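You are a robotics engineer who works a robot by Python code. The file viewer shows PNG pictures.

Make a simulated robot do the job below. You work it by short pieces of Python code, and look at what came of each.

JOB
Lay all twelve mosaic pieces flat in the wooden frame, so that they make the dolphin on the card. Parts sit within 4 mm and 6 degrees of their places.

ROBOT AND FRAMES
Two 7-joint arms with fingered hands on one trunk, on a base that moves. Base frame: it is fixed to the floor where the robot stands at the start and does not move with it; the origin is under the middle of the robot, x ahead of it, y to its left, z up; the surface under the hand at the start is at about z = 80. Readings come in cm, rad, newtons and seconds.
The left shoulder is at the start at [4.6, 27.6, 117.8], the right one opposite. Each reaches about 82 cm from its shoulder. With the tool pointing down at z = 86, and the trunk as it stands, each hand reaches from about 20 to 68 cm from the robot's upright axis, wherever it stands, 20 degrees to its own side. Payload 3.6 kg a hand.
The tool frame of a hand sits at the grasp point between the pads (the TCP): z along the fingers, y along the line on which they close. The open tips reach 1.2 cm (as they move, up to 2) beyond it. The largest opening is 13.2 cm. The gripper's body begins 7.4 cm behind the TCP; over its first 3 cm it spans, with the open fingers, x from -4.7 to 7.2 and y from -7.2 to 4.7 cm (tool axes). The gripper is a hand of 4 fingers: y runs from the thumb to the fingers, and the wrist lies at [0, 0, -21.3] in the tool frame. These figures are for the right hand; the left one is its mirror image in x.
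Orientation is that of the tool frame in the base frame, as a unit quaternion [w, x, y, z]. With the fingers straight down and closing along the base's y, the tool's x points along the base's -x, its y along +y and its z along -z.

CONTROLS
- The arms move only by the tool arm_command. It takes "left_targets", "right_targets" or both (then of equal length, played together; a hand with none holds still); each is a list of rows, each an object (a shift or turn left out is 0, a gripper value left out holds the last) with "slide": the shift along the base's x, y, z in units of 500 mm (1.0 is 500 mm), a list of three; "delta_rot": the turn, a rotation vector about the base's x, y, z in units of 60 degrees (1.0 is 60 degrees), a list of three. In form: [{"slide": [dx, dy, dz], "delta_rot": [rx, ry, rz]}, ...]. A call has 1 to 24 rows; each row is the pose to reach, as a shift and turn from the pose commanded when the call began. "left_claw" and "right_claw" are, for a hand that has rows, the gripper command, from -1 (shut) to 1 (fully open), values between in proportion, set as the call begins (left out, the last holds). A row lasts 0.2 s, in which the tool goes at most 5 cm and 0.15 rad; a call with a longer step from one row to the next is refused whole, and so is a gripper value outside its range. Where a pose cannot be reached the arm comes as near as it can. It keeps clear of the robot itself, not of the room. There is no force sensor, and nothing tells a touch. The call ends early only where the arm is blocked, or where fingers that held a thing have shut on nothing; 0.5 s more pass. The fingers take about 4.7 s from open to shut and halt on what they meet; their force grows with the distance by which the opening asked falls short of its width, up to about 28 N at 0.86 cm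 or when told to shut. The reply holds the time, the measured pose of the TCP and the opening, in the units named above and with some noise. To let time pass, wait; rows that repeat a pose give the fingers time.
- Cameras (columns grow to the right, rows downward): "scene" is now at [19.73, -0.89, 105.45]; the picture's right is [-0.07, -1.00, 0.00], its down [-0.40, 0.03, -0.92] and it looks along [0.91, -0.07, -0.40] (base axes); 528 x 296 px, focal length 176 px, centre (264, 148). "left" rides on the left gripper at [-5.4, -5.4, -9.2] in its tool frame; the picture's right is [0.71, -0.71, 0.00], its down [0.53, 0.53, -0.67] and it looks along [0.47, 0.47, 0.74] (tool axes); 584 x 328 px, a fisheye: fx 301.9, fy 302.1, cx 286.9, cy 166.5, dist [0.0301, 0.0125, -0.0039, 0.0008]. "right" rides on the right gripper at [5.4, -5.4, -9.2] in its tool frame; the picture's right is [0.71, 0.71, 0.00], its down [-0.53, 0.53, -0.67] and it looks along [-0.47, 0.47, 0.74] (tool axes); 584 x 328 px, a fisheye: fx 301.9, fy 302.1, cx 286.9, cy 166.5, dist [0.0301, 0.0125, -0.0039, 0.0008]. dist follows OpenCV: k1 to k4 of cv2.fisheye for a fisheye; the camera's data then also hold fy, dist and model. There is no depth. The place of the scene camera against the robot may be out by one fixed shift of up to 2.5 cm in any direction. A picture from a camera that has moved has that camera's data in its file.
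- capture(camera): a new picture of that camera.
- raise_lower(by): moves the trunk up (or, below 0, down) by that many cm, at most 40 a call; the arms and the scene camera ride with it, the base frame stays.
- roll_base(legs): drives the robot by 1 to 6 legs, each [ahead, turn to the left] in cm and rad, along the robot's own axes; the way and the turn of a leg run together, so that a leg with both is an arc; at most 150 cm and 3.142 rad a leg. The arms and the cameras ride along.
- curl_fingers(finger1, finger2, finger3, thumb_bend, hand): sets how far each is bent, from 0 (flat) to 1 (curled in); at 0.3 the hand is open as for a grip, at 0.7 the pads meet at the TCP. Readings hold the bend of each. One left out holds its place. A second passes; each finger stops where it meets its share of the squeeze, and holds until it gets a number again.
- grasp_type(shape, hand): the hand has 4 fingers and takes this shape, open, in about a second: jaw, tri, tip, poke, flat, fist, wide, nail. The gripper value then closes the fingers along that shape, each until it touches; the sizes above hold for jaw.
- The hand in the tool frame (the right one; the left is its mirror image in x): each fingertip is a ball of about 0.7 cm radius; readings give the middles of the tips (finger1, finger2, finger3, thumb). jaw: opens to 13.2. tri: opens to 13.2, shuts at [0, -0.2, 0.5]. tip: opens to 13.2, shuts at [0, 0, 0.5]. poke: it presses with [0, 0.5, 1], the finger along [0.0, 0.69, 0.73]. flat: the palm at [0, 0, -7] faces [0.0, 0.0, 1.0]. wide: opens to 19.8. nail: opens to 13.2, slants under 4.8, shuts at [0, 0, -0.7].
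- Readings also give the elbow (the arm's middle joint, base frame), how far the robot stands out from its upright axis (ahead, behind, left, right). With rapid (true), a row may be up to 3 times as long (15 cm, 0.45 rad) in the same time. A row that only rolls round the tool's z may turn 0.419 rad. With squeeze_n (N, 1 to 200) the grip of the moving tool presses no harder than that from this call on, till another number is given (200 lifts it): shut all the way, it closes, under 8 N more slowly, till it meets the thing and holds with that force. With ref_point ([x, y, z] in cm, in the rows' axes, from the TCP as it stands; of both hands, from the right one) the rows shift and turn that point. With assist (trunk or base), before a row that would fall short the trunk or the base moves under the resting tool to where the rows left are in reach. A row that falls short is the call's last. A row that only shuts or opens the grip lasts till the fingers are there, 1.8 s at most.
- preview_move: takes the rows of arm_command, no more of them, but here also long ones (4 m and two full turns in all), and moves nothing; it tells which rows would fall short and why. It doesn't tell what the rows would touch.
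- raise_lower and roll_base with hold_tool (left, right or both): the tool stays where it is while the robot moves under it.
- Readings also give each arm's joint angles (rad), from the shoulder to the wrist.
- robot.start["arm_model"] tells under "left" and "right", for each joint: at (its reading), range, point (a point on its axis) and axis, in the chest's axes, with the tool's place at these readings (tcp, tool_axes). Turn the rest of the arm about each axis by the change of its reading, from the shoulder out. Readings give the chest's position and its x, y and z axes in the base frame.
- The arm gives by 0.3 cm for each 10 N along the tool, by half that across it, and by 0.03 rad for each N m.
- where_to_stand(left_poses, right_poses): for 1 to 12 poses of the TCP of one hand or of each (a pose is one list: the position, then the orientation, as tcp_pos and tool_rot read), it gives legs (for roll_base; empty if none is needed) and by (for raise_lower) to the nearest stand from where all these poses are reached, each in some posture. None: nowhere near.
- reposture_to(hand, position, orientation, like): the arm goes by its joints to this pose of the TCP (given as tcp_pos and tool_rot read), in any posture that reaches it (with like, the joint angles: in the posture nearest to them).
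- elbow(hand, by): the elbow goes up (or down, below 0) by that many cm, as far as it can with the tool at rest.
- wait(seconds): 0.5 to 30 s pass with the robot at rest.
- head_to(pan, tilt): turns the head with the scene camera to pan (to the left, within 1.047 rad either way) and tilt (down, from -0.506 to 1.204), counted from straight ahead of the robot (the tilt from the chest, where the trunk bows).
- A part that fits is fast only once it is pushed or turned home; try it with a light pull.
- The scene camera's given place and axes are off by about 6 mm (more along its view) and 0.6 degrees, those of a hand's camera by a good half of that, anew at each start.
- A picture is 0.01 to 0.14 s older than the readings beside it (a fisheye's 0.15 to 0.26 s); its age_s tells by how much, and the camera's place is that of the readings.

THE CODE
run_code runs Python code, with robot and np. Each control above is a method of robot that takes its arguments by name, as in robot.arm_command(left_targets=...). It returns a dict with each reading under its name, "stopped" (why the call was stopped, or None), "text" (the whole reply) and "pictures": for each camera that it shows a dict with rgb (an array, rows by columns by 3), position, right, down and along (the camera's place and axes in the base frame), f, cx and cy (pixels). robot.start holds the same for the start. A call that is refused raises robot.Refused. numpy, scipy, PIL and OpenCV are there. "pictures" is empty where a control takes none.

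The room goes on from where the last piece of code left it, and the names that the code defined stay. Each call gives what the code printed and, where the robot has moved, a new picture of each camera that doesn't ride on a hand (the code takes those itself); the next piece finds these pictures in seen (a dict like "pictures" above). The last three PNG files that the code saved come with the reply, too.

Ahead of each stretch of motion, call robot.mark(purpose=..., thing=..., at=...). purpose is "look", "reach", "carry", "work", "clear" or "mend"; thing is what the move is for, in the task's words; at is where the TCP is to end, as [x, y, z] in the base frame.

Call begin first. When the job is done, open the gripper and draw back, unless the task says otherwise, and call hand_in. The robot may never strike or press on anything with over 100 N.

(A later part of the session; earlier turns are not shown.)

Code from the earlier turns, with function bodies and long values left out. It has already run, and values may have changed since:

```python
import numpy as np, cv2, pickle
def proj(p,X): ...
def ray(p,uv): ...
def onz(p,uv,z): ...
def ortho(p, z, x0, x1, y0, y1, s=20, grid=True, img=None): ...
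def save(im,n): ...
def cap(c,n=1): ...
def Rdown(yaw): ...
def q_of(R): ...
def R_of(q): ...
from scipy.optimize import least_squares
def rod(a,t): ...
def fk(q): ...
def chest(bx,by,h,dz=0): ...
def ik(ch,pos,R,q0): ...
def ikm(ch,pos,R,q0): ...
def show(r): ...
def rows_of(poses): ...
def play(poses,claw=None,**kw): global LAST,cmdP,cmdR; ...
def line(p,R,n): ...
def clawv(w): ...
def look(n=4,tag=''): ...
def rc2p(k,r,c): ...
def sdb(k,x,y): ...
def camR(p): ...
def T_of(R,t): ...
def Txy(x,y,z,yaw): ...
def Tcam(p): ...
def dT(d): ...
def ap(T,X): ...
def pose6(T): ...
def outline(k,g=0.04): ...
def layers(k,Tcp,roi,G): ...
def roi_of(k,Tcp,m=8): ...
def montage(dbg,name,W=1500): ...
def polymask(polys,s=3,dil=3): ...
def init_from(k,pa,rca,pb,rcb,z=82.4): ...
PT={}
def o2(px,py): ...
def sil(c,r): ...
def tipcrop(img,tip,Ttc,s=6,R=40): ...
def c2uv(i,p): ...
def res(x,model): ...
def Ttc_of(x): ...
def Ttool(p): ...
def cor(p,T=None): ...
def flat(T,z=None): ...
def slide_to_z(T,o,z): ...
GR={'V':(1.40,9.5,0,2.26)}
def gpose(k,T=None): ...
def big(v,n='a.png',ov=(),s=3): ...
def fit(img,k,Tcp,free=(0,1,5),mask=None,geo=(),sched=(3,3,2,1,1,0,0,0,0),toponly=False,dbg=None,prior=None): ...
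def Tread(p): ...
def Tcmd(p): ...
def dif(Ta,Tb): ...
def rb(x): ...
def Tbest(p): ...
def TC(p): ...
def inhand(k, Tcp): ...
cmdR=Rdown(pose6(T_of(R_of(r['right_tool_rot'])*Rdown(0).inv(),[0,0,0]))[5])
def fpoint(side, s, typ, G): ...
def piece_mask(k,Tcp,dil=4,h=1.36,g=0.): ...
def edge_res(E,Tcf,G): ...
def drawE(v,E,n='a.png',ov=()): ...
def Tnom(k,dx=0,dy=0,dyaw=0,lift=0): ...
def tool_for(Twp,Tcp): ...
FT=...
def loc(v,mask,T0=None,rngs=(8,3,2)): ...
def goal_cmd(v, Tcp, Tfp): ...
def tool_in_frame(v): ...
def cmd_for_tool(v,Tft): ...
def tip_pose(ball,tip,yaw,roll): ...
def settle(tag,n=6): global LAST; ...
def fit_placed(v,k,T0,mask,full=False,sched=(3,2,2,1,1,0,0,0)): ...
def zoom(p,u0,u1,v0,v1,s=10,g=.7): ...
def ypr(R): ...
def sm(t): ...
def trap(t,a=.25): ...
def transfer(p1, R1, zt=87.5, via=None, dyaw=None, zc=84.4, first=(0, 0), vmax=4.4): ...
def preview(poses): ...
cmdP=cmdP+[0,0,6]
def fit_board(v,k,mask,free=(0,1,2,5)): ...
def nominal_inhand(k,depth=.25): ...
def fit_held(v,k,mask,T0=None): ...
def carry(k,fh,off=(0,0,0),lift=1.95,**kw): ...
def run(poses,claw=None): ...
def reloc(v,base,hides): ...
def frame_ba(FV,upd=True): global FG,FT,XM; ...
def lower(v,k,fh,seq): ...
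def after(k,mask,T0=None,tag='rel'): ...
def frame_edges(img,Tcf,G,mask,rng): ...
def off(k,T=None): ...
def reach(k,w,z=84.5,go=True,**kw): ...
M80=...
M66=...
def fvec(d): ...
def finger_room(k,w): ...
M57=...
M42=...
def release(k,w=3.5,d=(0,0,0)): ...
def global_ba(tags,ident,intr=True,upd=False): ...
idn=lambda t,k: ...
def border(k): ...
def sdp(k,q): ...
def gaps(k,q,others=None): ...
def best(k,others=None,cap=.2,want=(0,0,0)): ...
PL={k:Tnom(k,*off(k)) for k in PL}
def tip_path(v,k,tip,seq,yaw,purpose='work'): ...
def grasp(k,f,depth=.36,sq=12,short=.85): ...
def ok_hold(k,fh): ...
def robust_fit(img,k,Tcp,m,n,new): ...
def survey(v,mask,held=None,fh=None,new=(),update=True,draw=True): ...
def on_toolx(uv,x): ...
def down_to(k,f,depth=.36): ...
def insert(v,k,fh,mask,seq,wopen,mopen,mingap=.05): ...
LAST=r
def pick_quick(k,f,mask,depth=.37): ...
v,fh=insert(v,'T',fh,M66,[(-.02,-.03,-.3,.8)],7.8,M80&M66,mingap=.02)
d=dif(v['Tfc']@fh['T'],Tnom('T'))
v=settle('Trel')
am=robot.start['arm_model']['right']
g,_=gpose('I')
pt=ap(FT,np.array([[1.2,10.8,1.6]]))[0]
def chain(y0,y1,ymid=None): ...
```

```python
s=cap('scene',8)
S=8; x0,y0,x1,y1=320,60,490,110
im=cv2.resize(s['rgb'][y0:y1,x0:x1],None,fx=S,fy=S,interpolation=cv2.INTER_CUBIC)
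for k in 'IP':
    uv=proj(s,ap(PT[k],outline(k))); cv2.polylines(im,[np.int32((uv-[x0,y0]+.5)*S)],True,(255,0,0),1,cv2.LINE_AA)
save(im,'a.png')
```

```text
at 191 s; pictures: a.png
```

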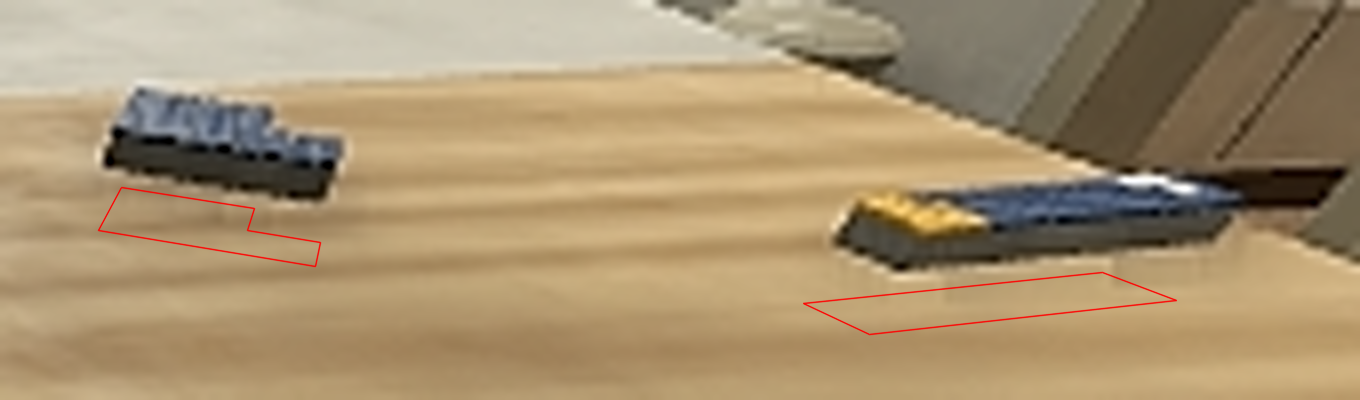

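```python
try: sc=cor(s)
except Exception as e: print(e); sc=s
im=cv2.resize(s['rgb'][y0:y1,x0:x1],None,fx=S,fy=S,interpolation=cv2.INTER_CUBIC)
for k in 'IP':
    uv=proj(sc,ap(PT[k],outline(k))); cv2.polylines(im,[np.int32((uv-[x0,y0]+.5)*S)],True,(255,0,0),1,cv2.LINE_AA)
save(im,'a.png')
print({k:v_ for k,v_ in LAST.items() if k not in('pictures','text')})
```

```text
'cmd'
{'stopped': None, 't': 190.6, 'left_tcp_pos': [35.57, 58.12, 109.28], 'left_tool_rot': [-0.001, -0.262, 0.965, 0.0], 'left_width': 13.19, 'left_shape': 'jaw', 'left_bend': [0.3, 0.3, 0.3, 0.3], 'left_fingertips': [[-7.32, 0.01, 0.45], [-0.04, 7.33, 0.53], [7.26, 0.0, 0.44], [-0.1, -7.32, 0.5]], 'left_joint angles': [1.499, 0.906, -0.874, 1.834, -1.372, 1.923, -0.281], 'left_elbow': [13.99, 74.67, 120.43], 'right_tcp_pos': [64.67, 35.4, 83.67], 'right_tool_rot': [0.001, -0.522, 0.853, 0.002], 'right_width': 7.73, 'right_shape': 'tip', 'right_bend': [0.05, 0.47, 0.09, 0.47], 'right_fingertips': [[9.59, -0.05, -0.89], [0.06, 4.47, 0.56], [-9.19, 0.03, -0.61], [-0.02, -4.58, 0.42]], 'right_joint angles': [1.173, 0.515, -1.012, 1.155, 1.211, -1.566, -1.351], 'right_elbow': [54.34, 8.16, 106.14], 'trunk travel left (down, up)': [-42.4, 25.1], 'robot x, y, heading': [7.97, 21.65, 0.53], 'stands out': [64.7, 26.0, 49.9, 42.6], 'chest position': [8.85, 21.84, 114.56], 'chest axes': [[0.8629, 0.5045, -0.03], [-0.5047, 0.8633, 0.0], [0.0259, 0.0152, 0.9995]], 'head pan, tilt': [-0.848, 0.7]}
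at 191 s; pictures: a.png
```

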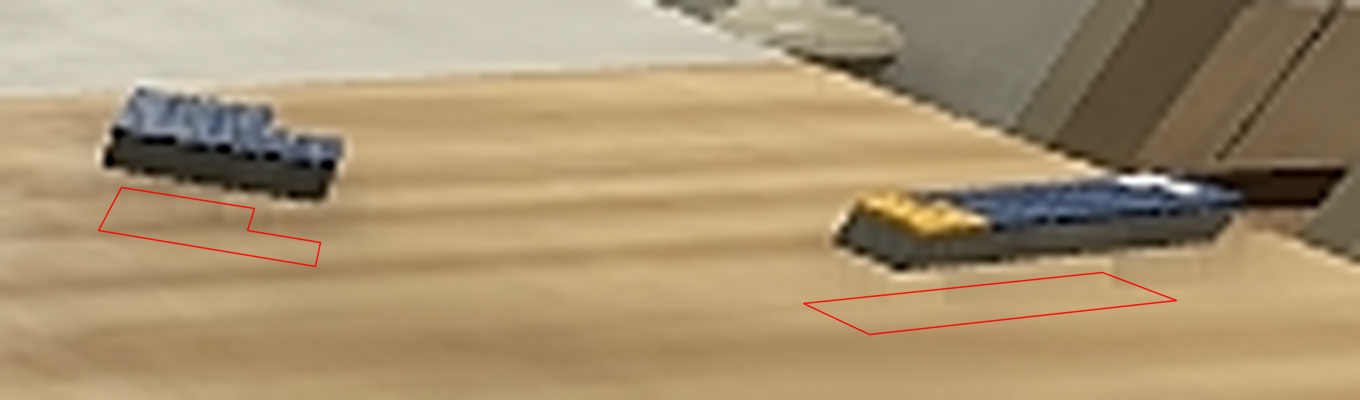

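```python
def px(u,w): return np.array([u/S-.5+x0,w/S-.5+y0])
def back(s,uv,z):
    d=np.array(s['along'])+np.array(s['right'])*(uv[0]-s['cx'])/s['f']+np.array(s['down'])*(uv[1]-s['cy'])/s['f']
    return s['position']+d*(z-s['position'][2])/d[2]
Pp=[px(*a) for a in [(138,87),(272,107),(343,138),(335,160),(113,125)]]
Ip=[px(*a) for a in [(853,203),(912,236),(1245,198),(1175,173)]]
OP=ap(PT['P'],outline('P')); OI=ap(PT['I'],outline('I'))
def rs(x):
    s2=dict(s); s2['position']=s['position']+x
    a=proj(s2,OP); b=proj(s2,OI)
    return np.r_[np.ravel([a[np.argmin(np.linalg.norm(a-p,axis=1))]-p for p in Pp]),np.ravel([b[np.argmin(np.linalg.norm(b-p,axis=1))]-p for p in Ip])]
r_=least_squares(rs,[0,0,-2.7]); print(r_.x,r_.fun)
s2=dict(s); s2['position']=s['position']+r_.x
Q=np.array([back(s2,p,82) for p in Ip]); print(Q, np.degrees(np.arctan2(*(Q[1]-Q[2])[[1,0]])),np.degrees(np.arctan2(*(Q[0]-Q[3])[[1,0]])))
Q=np.array([back(s2,p,82) for p in Pp]); print(np.degrees(np.arctan2(*(Q[4]-Q[3])[[1,0]])))
ch=(np.array(LAST['chest axes']).T,np.array(LAST['chest position']))
q=np.array([0.065, 1.925, -0.621, 2.253, 1.501, -0.899, -1.5])
for t in np.linspace(0,1,6):
    q,e,el=ik(ch,np.array([54.3,-6.8,84.5])*(1-t)+t*np.r_[g[:2],84.5],Rdown(83.6),q); print(q,round(e,3),el)
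print(ik(ch,np.r_[g[:2],82.35],Rdown(83.6),q))
```

```text
[-0.1  -0.48 -3.42] [-0.6   0.69  0.12  0.57 -0.02  0.58  0.35  0.55 -0.46  0.76  0.02 -0.72  1.54 -1.29  0.08 -0.33 -1.25 -0.46]
[[ 52.92 -29.06  82.  ]
 [ 50.52 -28.14  82.  ]
 [ 49.49 -40.84  82.  ]
 [ 51.61 -41.29  82.  ]] 85.37237590187831 83.86555677284115
42.38600043696138
[ 0.06  1.92 -0.62  2.25  1.49 -0.9  -1.89] 0.0 [ 42.2  -25.97 123.81]
[ 0.03  2.11 -0.81  2.21  1.63 -0.64 -2.12] 0.0 [ 40.82 -24.5  128.77]
[ 0.04  2.19 -0.99  2.14  1.85 -0.49 -2.44] 0.0 [ 39.83 -23.75 130.89]
[ 0.09  2.22 -1.19  2.03  2.14 -0.43 -2.84] 0.0 [ 38.98 -23.97 131.35]
[ 1.05  2.24 -2.03  1.88  1.95 -0.66 -2.95] 0.002 [ 33.28 -28.38 127.83]
[ 1.81  2.51 -2.4   1.73  1.58 -1.07 -2.95] 1.834 [ 25.99 -31.18 119.35]
(array([ 1.85,  2.48, -2.5 ,  1.69,  1.58, -1.  , -2.95]), np.float64(1.758582923333864), array([ 26.97, -31.19, 118.98]))
at 191 s; pictures: none, as the robot has not moved
```

```python
v=reach('P',5.7,zt=86.5,zc=84.6,via=(62.5,10))
f=fit_board(v,'P',M57); big(v,ov=[(ap(f['T'],outline('P')),(255,0,0))])
```

```text
[ 65.05 -15.49  82.  ] 44.84451100910461
17 rows; preview: every row is in reach
right fingertips at the last pose, as now bent (base frame): [[58.2, -22.3, 83.3], [61.8, -12.3, 81.9], [71.5, -9.0, 82.9], [68.2, -18.8, 81.9]]
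t 194.3 stop None tcp [64.94, -15.53, 84.59] cmd [ 65.05 -15.49  84.5 ] rpy [ 0.13  0.32 45.03] w 5.63 
  tips [[9.16, 0.06, -0.65], [0.06, 3.55, 0.47], [-9.63, -0.02, -0.85], [0.04, -3.64, 0.76]] q [0.215, 1.838, -0.754, 1.738, 1.782, -0.983, -1.789]
elbow [42.99, -26.16, 121.35]
P moved [-0.02  0.16  0.06 -0.    0.   -0.13] inhand [ 0.18  0.15 -2.43  0.02 -0.25 -0.27] rms 9.33 n 14713
at 195 s; pictures: scene, a.png
```

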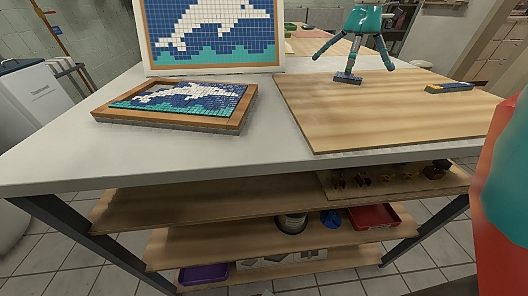

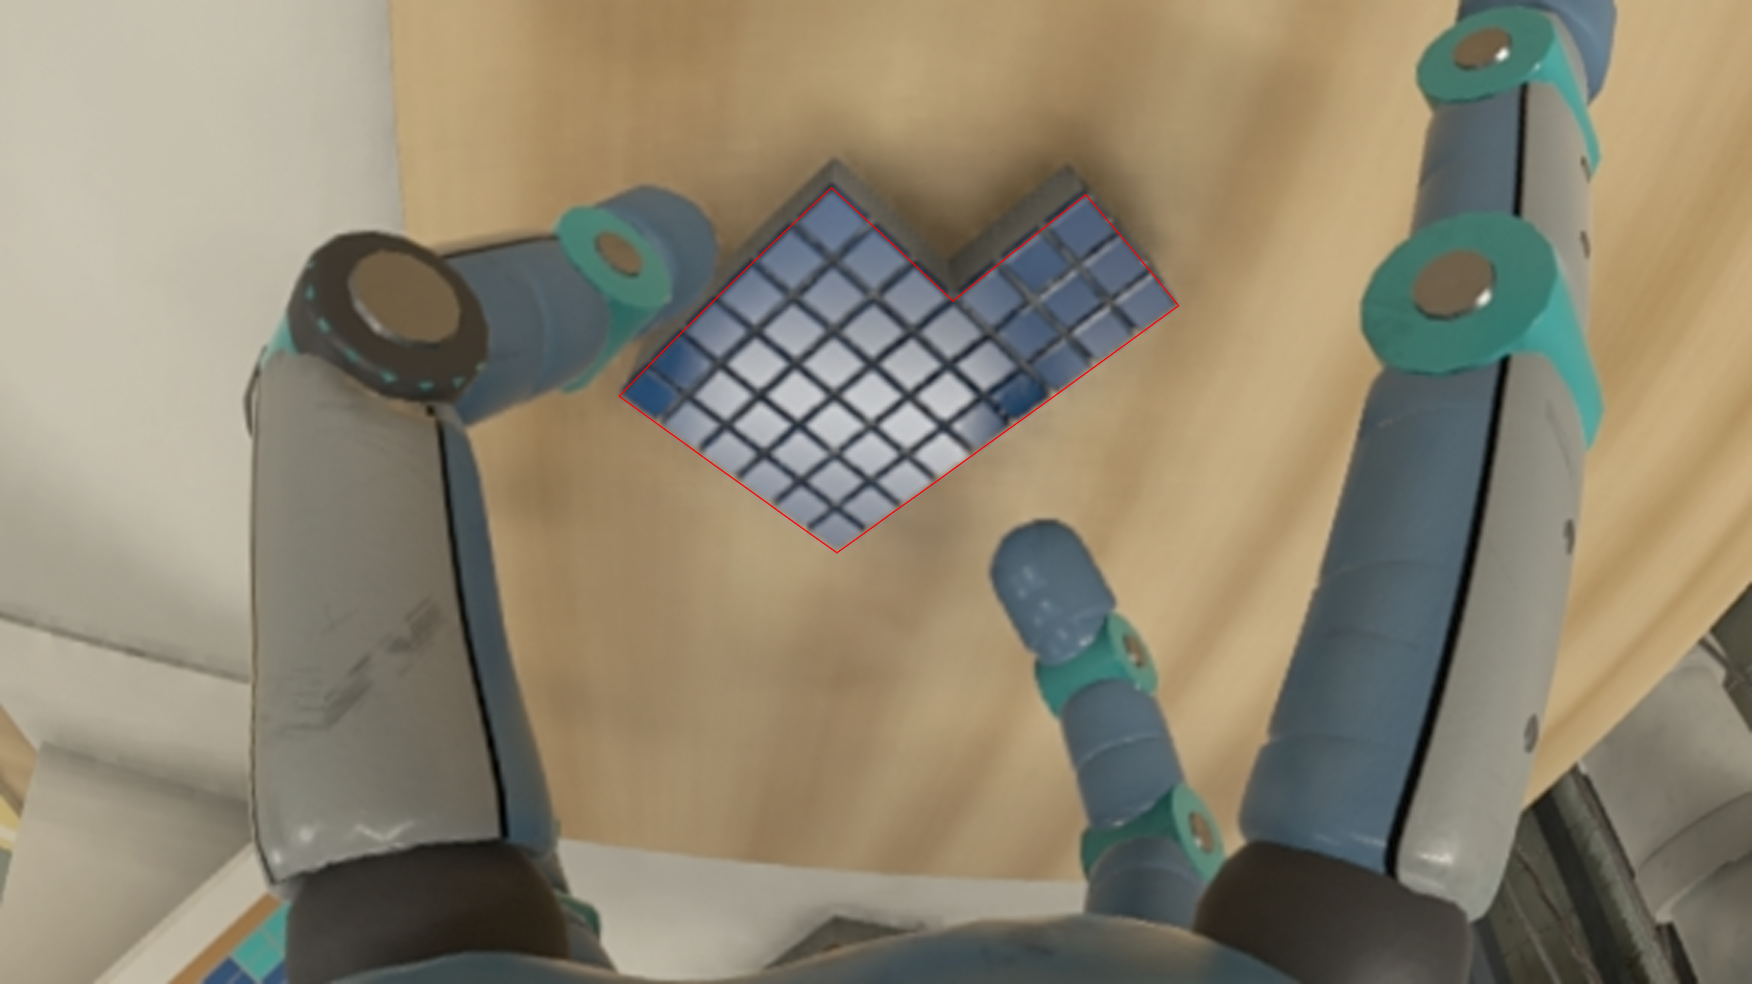

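```python
fh=pick_quick('P',f,M42)
fh['rms']-=2
if ok_hold('P',fh):
    carry('P',fh,off=(0,.05,0),zt=86.5,via=(65,10))
    v=settle('Pover'); fh=fit_held(v,'P',M42,fh['T']); survey(v,M42,'P',fh); best('P')
else: print('check hold')
```

```text
t 195.7 stop None tcp [65.0, -15.36, 82.48] cmd [ 65.15 -15.32  82.44] rpy [ 0.07  0.47 44.67] w 5.63 
  tips [[9.16, 0.06, -0.65], [0.06, 3.55, 0.47], [-9.63, -0.02, -0.85], [0.04, -3.64, 0.76]] q [0.218, 1.778, -0.764, 1.716, 1.724, -0.981, -1.759]
t 198.1 stop None tcp [65.07, -15.28, 84.74] cmd [ 65.15 -15.32  84.64] rpy [-0.12  0.3  44.67] w 4.29 
  tips [[8.1, -0.02, 0.27], [0.06, 2.78, 0.56], [-7.58, 0.07, 0.4], [-0.03, -2.65, 0.45]] q [0.22, 1.834, -0.747, 1.742, 1.775, -0.995, -1.772]
P held [-0.04  0.11 -0.39  0.19 -0.4   0.14] 10.35 13490
15 rows; preview: every row is in reach
right fingertips at the last pose, as now bent (base frame): [[63.9, 34.5, 84.7], [72.4, 33.3, 84.3], [77.9, 27.3, 84.3], [69.9, 28.4, 84.3]]
t 201.6 stop None tcp [71.16, 30.75, 84.85] cmd [71.22 30.79 84.74] rpy [  0.06   0.72 -26.96] w 4.29 
  tips [[8.1, -0.02, 0.27], [0.06, 2.78, 0.56], [-7.58, 0.07, 0.4], [-0.03, -2.65, 0.45]] q [1.161, 0.567, -0.897, 0.995, 1.182, -1.593, -0.017]
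P held [-0.05  0.09 -0.37 -0.47 -0.22 -0.25] 4.71 13465
loc d [-0.01 -0.01 -0.03] [-0.06  0.01 -0.05] 02:15/-0.0 10:1/0.1 11:1/0.2 12:18/-0.0
joint d [-0.03  0.01  0.03] [-0.05  0.05  0.  ] edge rms 0.11
  Y was [ 0.09 -0.05 -0.02] now [ 0.09 -0.07  0.02] | alone [ 0.11 -0.07 -0.04 -0.24 -0.4  -0.1 ] rms 4.35 n 9915 res 0.07
  W was [-0.08 -0.07 -0.24] now [-0.08 -0.06 -0.2 ] | alone [-0.09 -0.04 -0.04  0.03  0.06 -0.26] rms 9.47 n 3327 res 0.08
  X was [-0.04 -0.11  1.52] now [-0.04 -0.11  1.48] | alone [-0.04 -0.11 -0.01 -0.02 -0.15  1.43] rms 5.0 n 9821 res 0.02
  T was [-0.01 -0.05  0.05] now [-0.02 -0.04  0.19] | alone [-0.03 -0.   -0.07  0.03  0.06  0.32] rms 8.37 n 3134 res 0.14
HELD off [ 0.02 -0.04  1.91 -0.47  0.4  -0.21]
P best [-0.  0.  0.] {'rim': 0.11, 'Y': 0.16, 'W': 0.19, 'X': 0.12, 'T': 0.11}
at 202 s; pictures: scene, b.png, a.png
```

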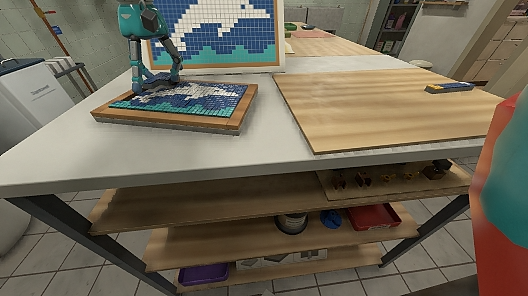

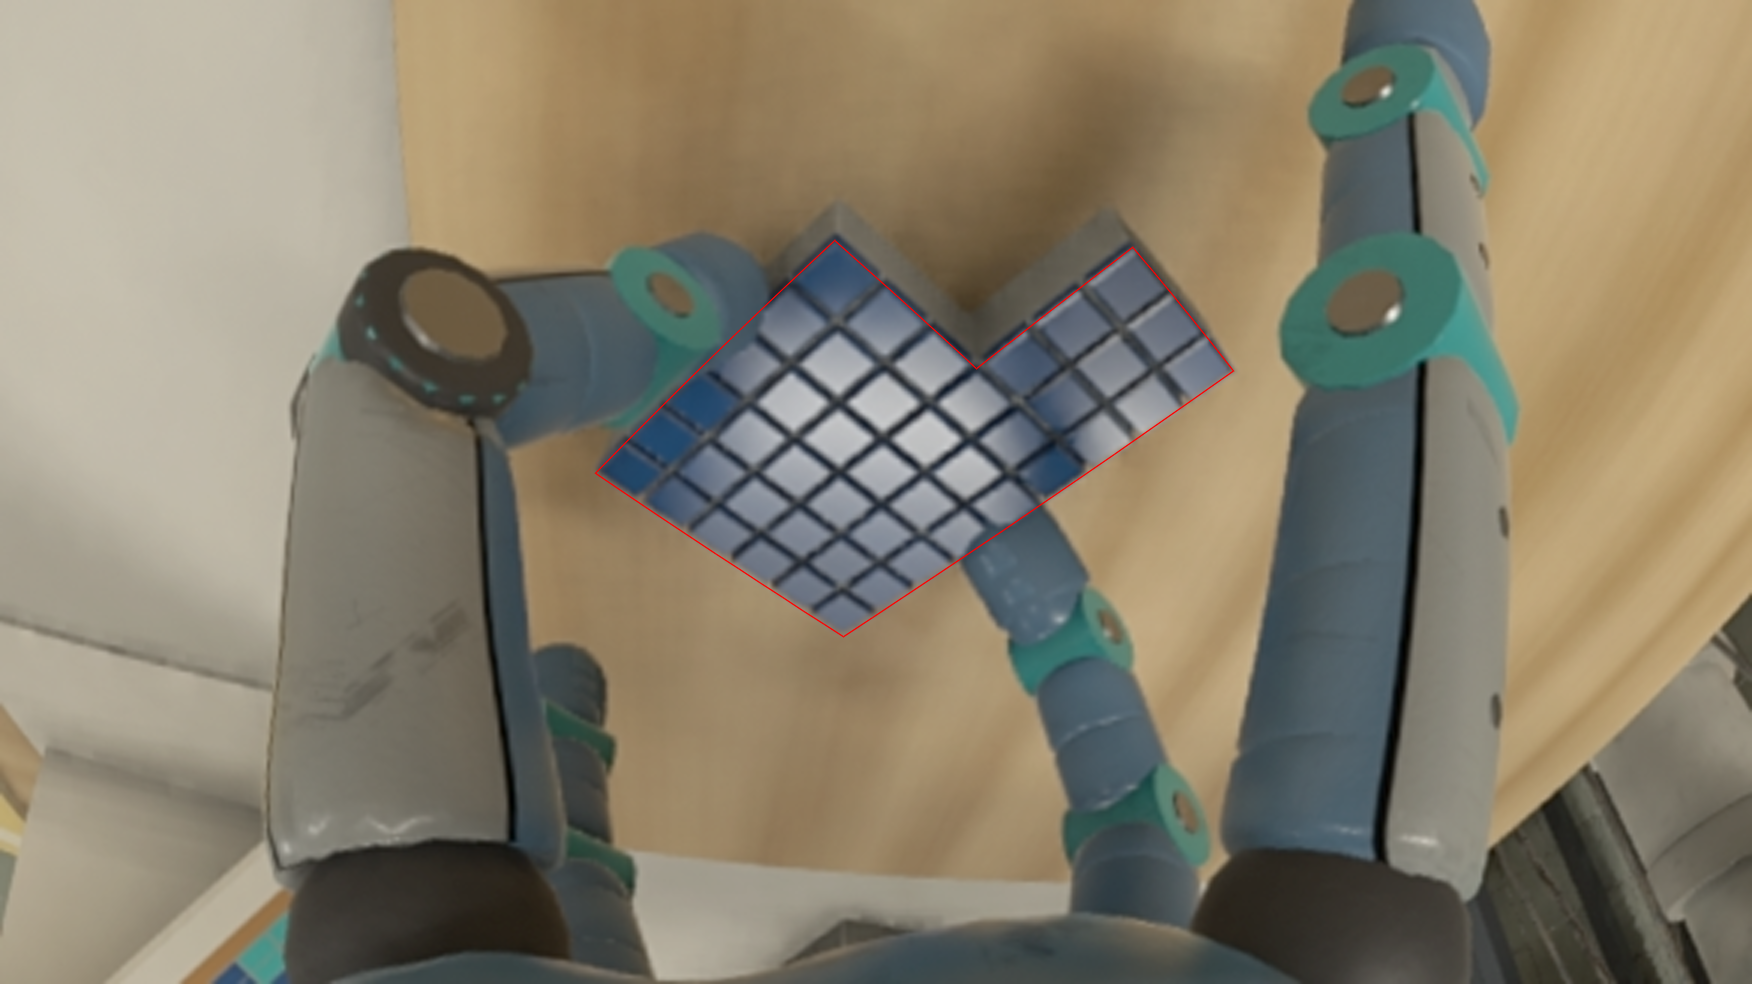

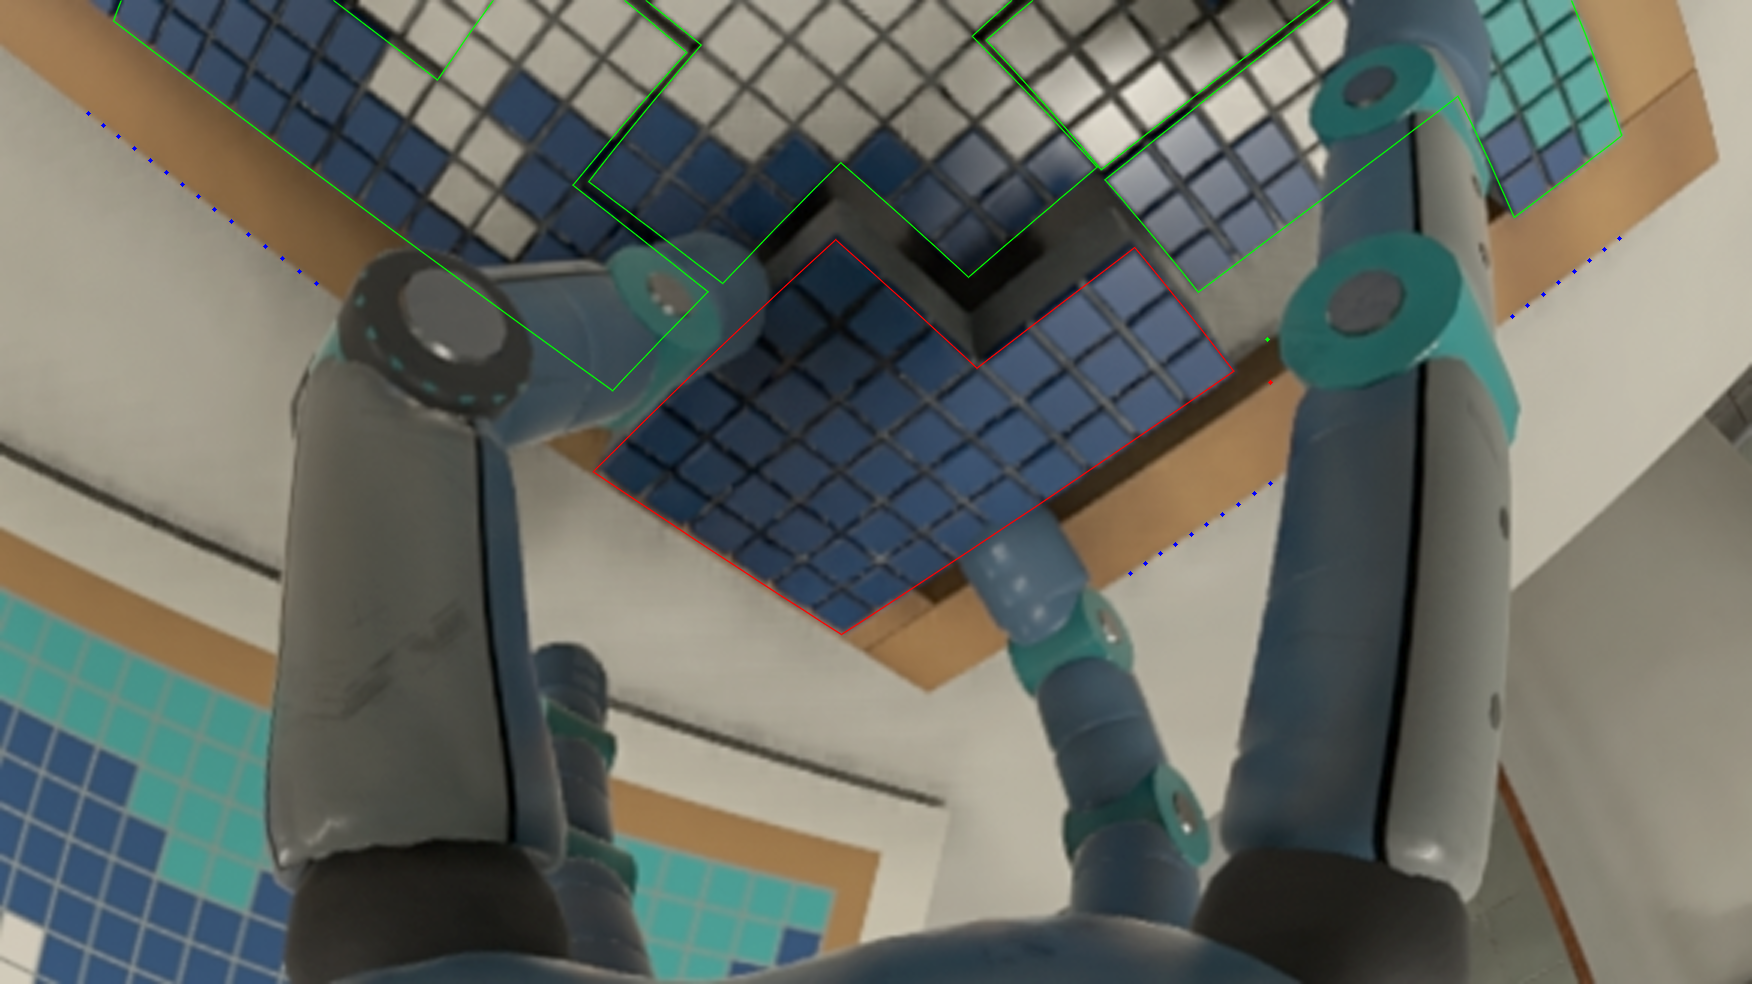

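```python
v,fh=insert(v,'P',fh,M42,[(-.02,-.03,-.15,1.7),(-.02,-.04,-.15,1.1)],5.4,M57&M42,mingap=.03)
if 'P' in PL: print(off('P')); best('I')
```

```text
t 202.8 stop None tcp [71.11, 30.82, 83.99] cmd [71.18 30.8  83.92] rpy [ -0.03   0.11 -26.96] w 4.29 
  tips [[8.1, -0.02, 0.27], [0.06, 2.78, 0.56], [-7.58, 0.07, 0.4], [-0.03, -2.65, 0.45]] q [1.15, 0.56, -0.904, 0.991, 1.168, -1.578, -0.016]
P held [-0.05  0.09 -0.37 -0.73  0.08 -0.28] 4.47 13391
loc d [-0.04 -0.06 -0.05] [-0.03  0.01 -0.06] 00:1/0.0 02:32/0.0 10:14/0.0 11:1/0.2 12:18/-0.0
joint d [-0.04 -0.04  0.01] [ 0.01 -0.   -0.05] edge rms 0.10
  Y was [ 0.09 -0.06  0.  ] now [ 0.09 -0.07 -0.03] | alone [ 0.11 -0.08 -0.03 -0.01 -0.39 -0.08] rms 4.24 n 10587 res 0.06
  W was [-0.08 -0.07 -0.23] now [-0.08 -0.06 -0.22] | alone [-0.08 -0.05 -0.02 -0.03  0.03 -0.24] rms 7.55 n 4222 res 0.06
  X was [-0.04 -0.11  1.5 ] now [-0.04 -0.12  1.46] | alone [-0.05 -0.12  0.02 -0.46  0.2   1.38] rms 5.36 n 10567 res 0.05
  T was [-0.01 -0.04  0.09] now [-0.02 -0.04  0.17] | alone [-0.03  0.01 -0.11 -0.03  0.03  0.38] rms 7.31 n 2689 res 0.19
HELD off [-0.07 -0.08  1.11 -0.69  0.21 -0.2 ]
{'rim': 0.16, 'Y': 0.07, 'W': 0.12, 'X': 0.04, 'T': 0.04}
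t 204.6 stop None tcp [71.19, 30.78, 84.06] cmd [71.18 30.8  83.92] rpy [ -0.03   0.11 -26.96] w 5.37 
  tips [[9.09, 0.0, -0.5], [0.05, 3.35, 0.52], [-9.41, 0.08, -0.82], [-0.05, -3.38, 0.46]] q [1.15, 0.56, -0.904, 0.993, 1.169, -1.578, -0.016]
loc d [-0.03 -0.06 -0.1 ] [-0.05  0.   -0.05] 00:3/0.1 02:31/0.0 10:17/-0.0 11:17/0.1 12:16/-0.0
joint d [-0.03 -0.03 -0.03] [-0.    0.01 -0.04] edge rms 0.15
  Y was [ 0.09 -0.06 -0.01] now [ 0.09 -0.08 -0.01] | alone [ 0.11 -0.08 -0.03 -0.17 -0.14 -0.1 ] rms 4.42 n 9774 res 0.05
  W was [-0.08 -0.07 -0.23] now [-0.08 -0.07 -0.23] | alone [-0.09 -0.05 -0.02 -0.02  0.05 -0.27] rms 9.55 n 4184 res 0.05
  X was [-0.04 -0.11  1.48] now [-0.04 -0.14  1.09] | alone [-0.05 -0.14  0.01 -0.28 -0.38  0.91] rms 6.06 n 10589 res 0.07
  T was [-0.01 -0.04  0.1 ] now [-0.07 -0.05  0.06] | alone [-0.07  0.01 -0.12 -0.02  0.05  0.19] rms 7.47 n 2928 res 0.21
  P was [-0.07 -0.08 -0.2 ] now [-0.14 -0.18 -0.17] | alone [-0.13 -0.16 -0.03 -0.51 -0.11 -0.28] rms 4.3 n 11547 res 0.15
[-0.14 -0.18 -0.17]
I best [-0.01 -0.01  0.02] {'rim': 0.12, 'T': 0.12, 'P': 0.25}
at 205 s; pictures: scene, a.png
```

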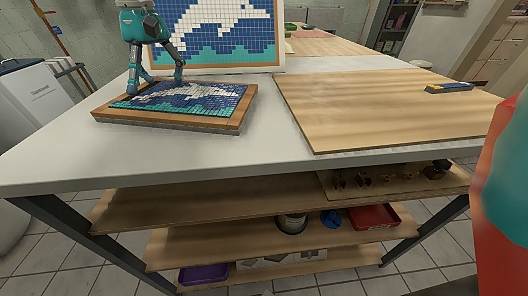

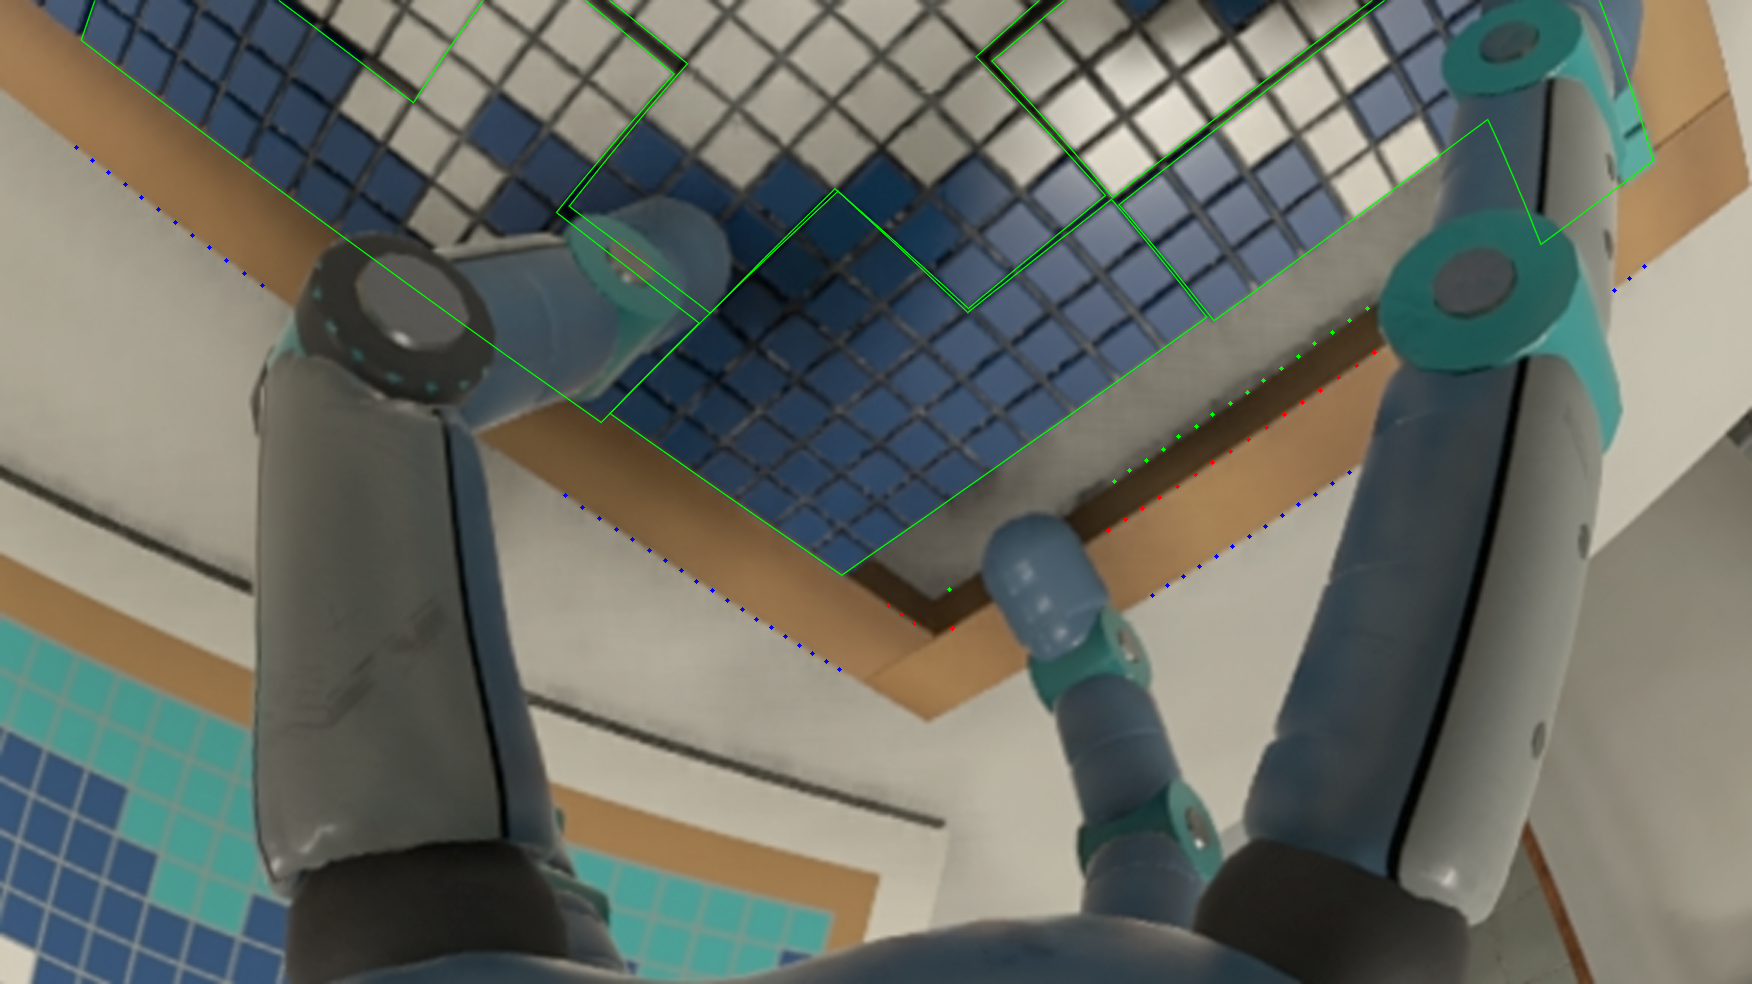

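```python
GR['I']=(2.5,.5,-90,11.88)
v=reach('I',13.0,zt=86.5,zc=84.8,via=(66,-5))
f=fit_board(v,'I',M80); big(v,ov=[(ap(f['T'],outline('I')),(255,0,0))])
```

```text
[ 51.45 -35.34  82.  ] -6.421690494165148
24 rows; preview: every row is in reach
right fingertips at the last pose, as now bent (base frame): [[42.0, -34.3, 83.1], [51.7, -32.1, 81.9], [60.9, -36.4, 83.3], [51.0, -38.7, 81.9]]
t 210.1 stop None tcp [51.43, -35.41, 84.7] cmd [ 51.45 -35.34  84.5 ] rpy [ 0.11  0.01 -6.54] w 12.93 
  tips [[9.27, 0.11, -0.53], [-0.08, 7.21, 0.5], [-9.63, -0.06, -0.85], [0.06, -7.15, 0.54]] q [0.286, 2.166, -1.588, 1.707, 2.665, -0.518, -2.0]
elbow [37.76, -25.68, 129.85]
I moved [ 0.02  0.08  0.06  0.   -0.   -0.18] inhand [ 0.02  0.12 -2.49 -0.01  0.07 -0.08] rms 5.08 n 14266
at 211 s; pictures: scene, a.png
```

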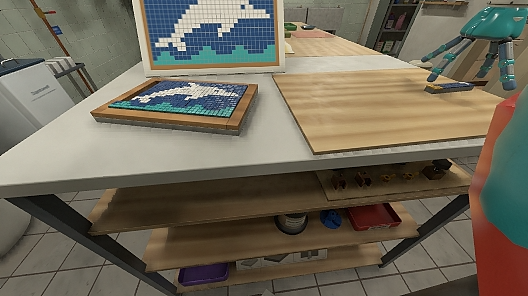

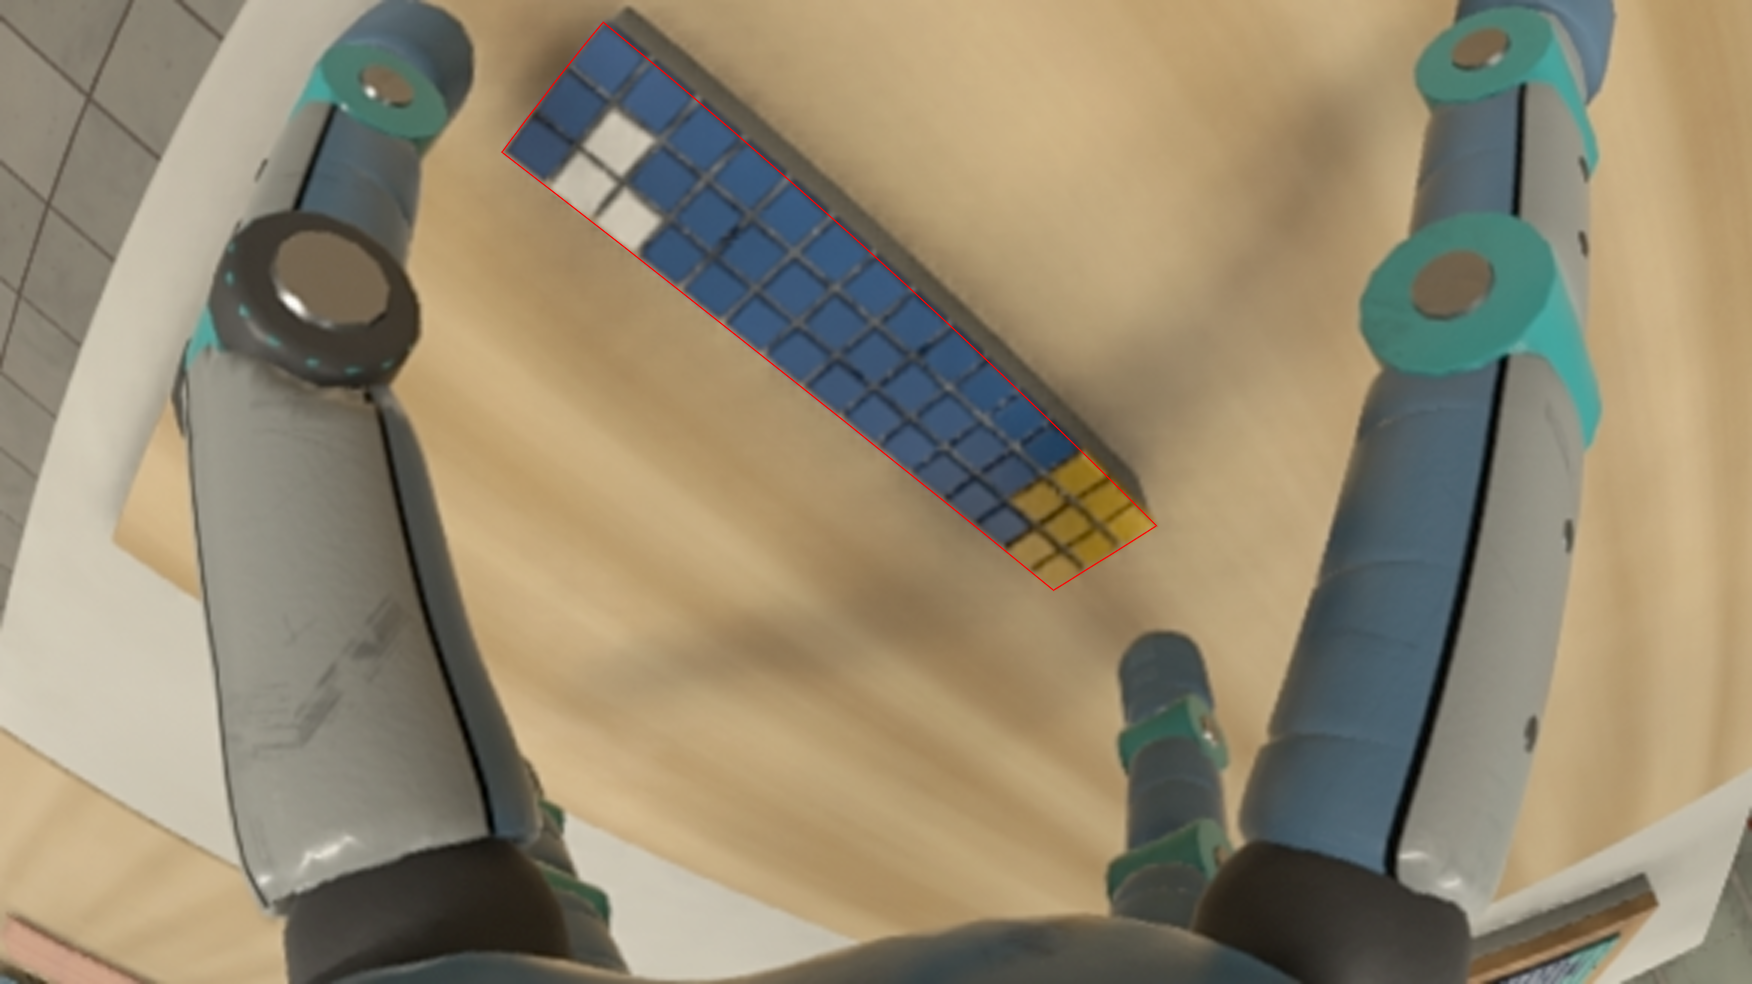

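```python
M120=polymask([[(360,0),(540,0),(520,90),(460,200),(440,330),(500,520),(570,850),(590,984),(250,984),(160,380),(200,260),(290,90)],
 [(1095,660),(1160,620),(1210,620),(1240,750),(1240,984),(1080,984)],
 [(1310,0),(1660,0),(1650,450),(1480,984),(1180,984),(1230,760),(1310,300)],
 [(250,984),(720,960),(1000,900),(1200,900),(1480,984)],[(500,660),(590,650),(640,860),(640,984),(500,984)]])
fh=pick_quick('I',f,M120,depth=.32)
if ok_hold('I',fh):
    carry('I',fh,off=(0,-.02,0),zt=86.5,via=(66,-5))
    v=settle('Iover'); fh=fit_held(v,'I',M120,fh['T']); survey(v,M120,'I',fh); best('I')
else: print('check hold')
```

```text
t 211.5 stop None tcp [51.45, -35.35, 82.37] cmd [ 51.47 -35.32  82.33] rpy [ 0.11  0.12 -6.54] w 12.93 
  tips [[9.27, 0.11, -0.53], [-0.08, 7.21, 0.5], [-9.63, -0.06, -0.85], [0.06, -7.15, 0.54]] q [0.284, 2.11, -1.602, 1.684, 2.662, -0.483, -1.997]
t 214.2 stop None tcp [51.38, -35.48, 84.77] cmd [ 51.47 -35.32  84.53] rpy [ 0.11  0.01 -6.54] w 11.63 
  tips [[7.56, -0.03, 0.37], [0.0, 6.3, 0.56], [-7.61, 0.0, 0.39], [0.0, -6.39, 0.53]] q [0.293, 2.169, -1.592, 1.709, 2.656, -0.522, -1.993]
I held [-0.04  0.03 -0.38 -0.79  0.32 -0.11] 5.25 14476
25 rows; preview: every row is in reach
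right fingertips at the last pose, as now bent (base frame): [[73.6, 42.0, 84.5], [75.8, 32.5, 84.2], [66.7, 28.5, 84.3], [64.5, 38.2, 84.2]]
t 214.8 stop None tcp [51.66, -35.02, 85.03] cmd [ 51.67 -35.06  84.94] rpy [ 0.1   0.24 -7.  ] w 11.63 
  tips [[7.56, -0.03, 0.37], [0.0, 6.3, 0.56], [-7.61, 0.0, 0.39], [0.0, -6.39, 0.53]] q [0.29, 2.178, -1.576, 1.714, 2.646, -0.531, -1.969]
t 220.0 stop None tcp [70.13, 35.39, 84.79] cmd [70.23 35.33 84.73] rpy [   0.38    0.84 -116.56] w 11.63 
  tips [[7.56, -0.03, 0.37], [0.0, 6.3, 0.56], [-7.61, 0.0, 0.39], [0.0, -6.39, 0.53]] q [1.203, 0.422, -0.841, 0.864, 1.073, -1.592, 1.546]
I held [-0.03  0.04 -0.38 -1.11  0.27 -0.21] 4.95 14504
loc d [-0.   -0.01  0.01] [-0.02 -0.   -0.03] 02:36/0.0 22:28/0.0
joint d [ 0.06 -0.09 -0.06] [-0.03  0.13  0.06] edge rms 0.13
  U was [-0.02 -0.03  0.76] now [-0.04 -0.03  0.75] | alone [-0.05 -0.14 -0.04  0.11 -0.12  0.78] rms 5.29 n 836 res 0.06
  N was [-0.04 -0.03  0.53] now [-0.06 -0.07  0.65] | alone [-0.08 -0.16 -0.03  0.11 -0.12  0.81] rms 5.86 n 1091 res 0.14
  Y was [ 0.09 -0.07 -0.01] now [ 0.08 -0.06  0.  ] | alone [ 0.09 -0.06 -0.01  0.11 -0.12  0.03] rms 4.82 n 2238 res 0.04
  W was [-0.08 -0.07 -0.23] now [-0.08 -0.06 -0.23] | alone [-0.07 -0.07 -0.02  0.11 -0.12 -0.19] rms 6.88 n 1931 res 0.02
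  X was [-0.04 -0.13  1.28] now [-0.03 -0.13  1.19] | alone [-0.05 -0.11  0.03  0.1  -0.12  1.18] rms 6.94 n 3691 res 0.06
  T was [-0.02 -0.04  0.09] now [-0.04 -0.05  0.02] | alone [-0.04 -0.04 -0.01  0.11 -0.12 -0.13] rms 5.1 n 1631 res 0.07
  P was [-0.14 -0.18 -0.17] now [-0.12 -0.16  0.03] | alone [-0.1  -0.19 -0.04  0.11 -0.12  0.17] rms 3.61 n 4375 res 0.07
HELD off [-0.02  0.09  1.95 -0.12 -0.2   0.2 ]
I best [-0.01 -0.01  0.01] {'rim': 0.12, 'T': 0.12, 'P': 0.25}
at 220 s; pictures: scene, b.png, a.png
```

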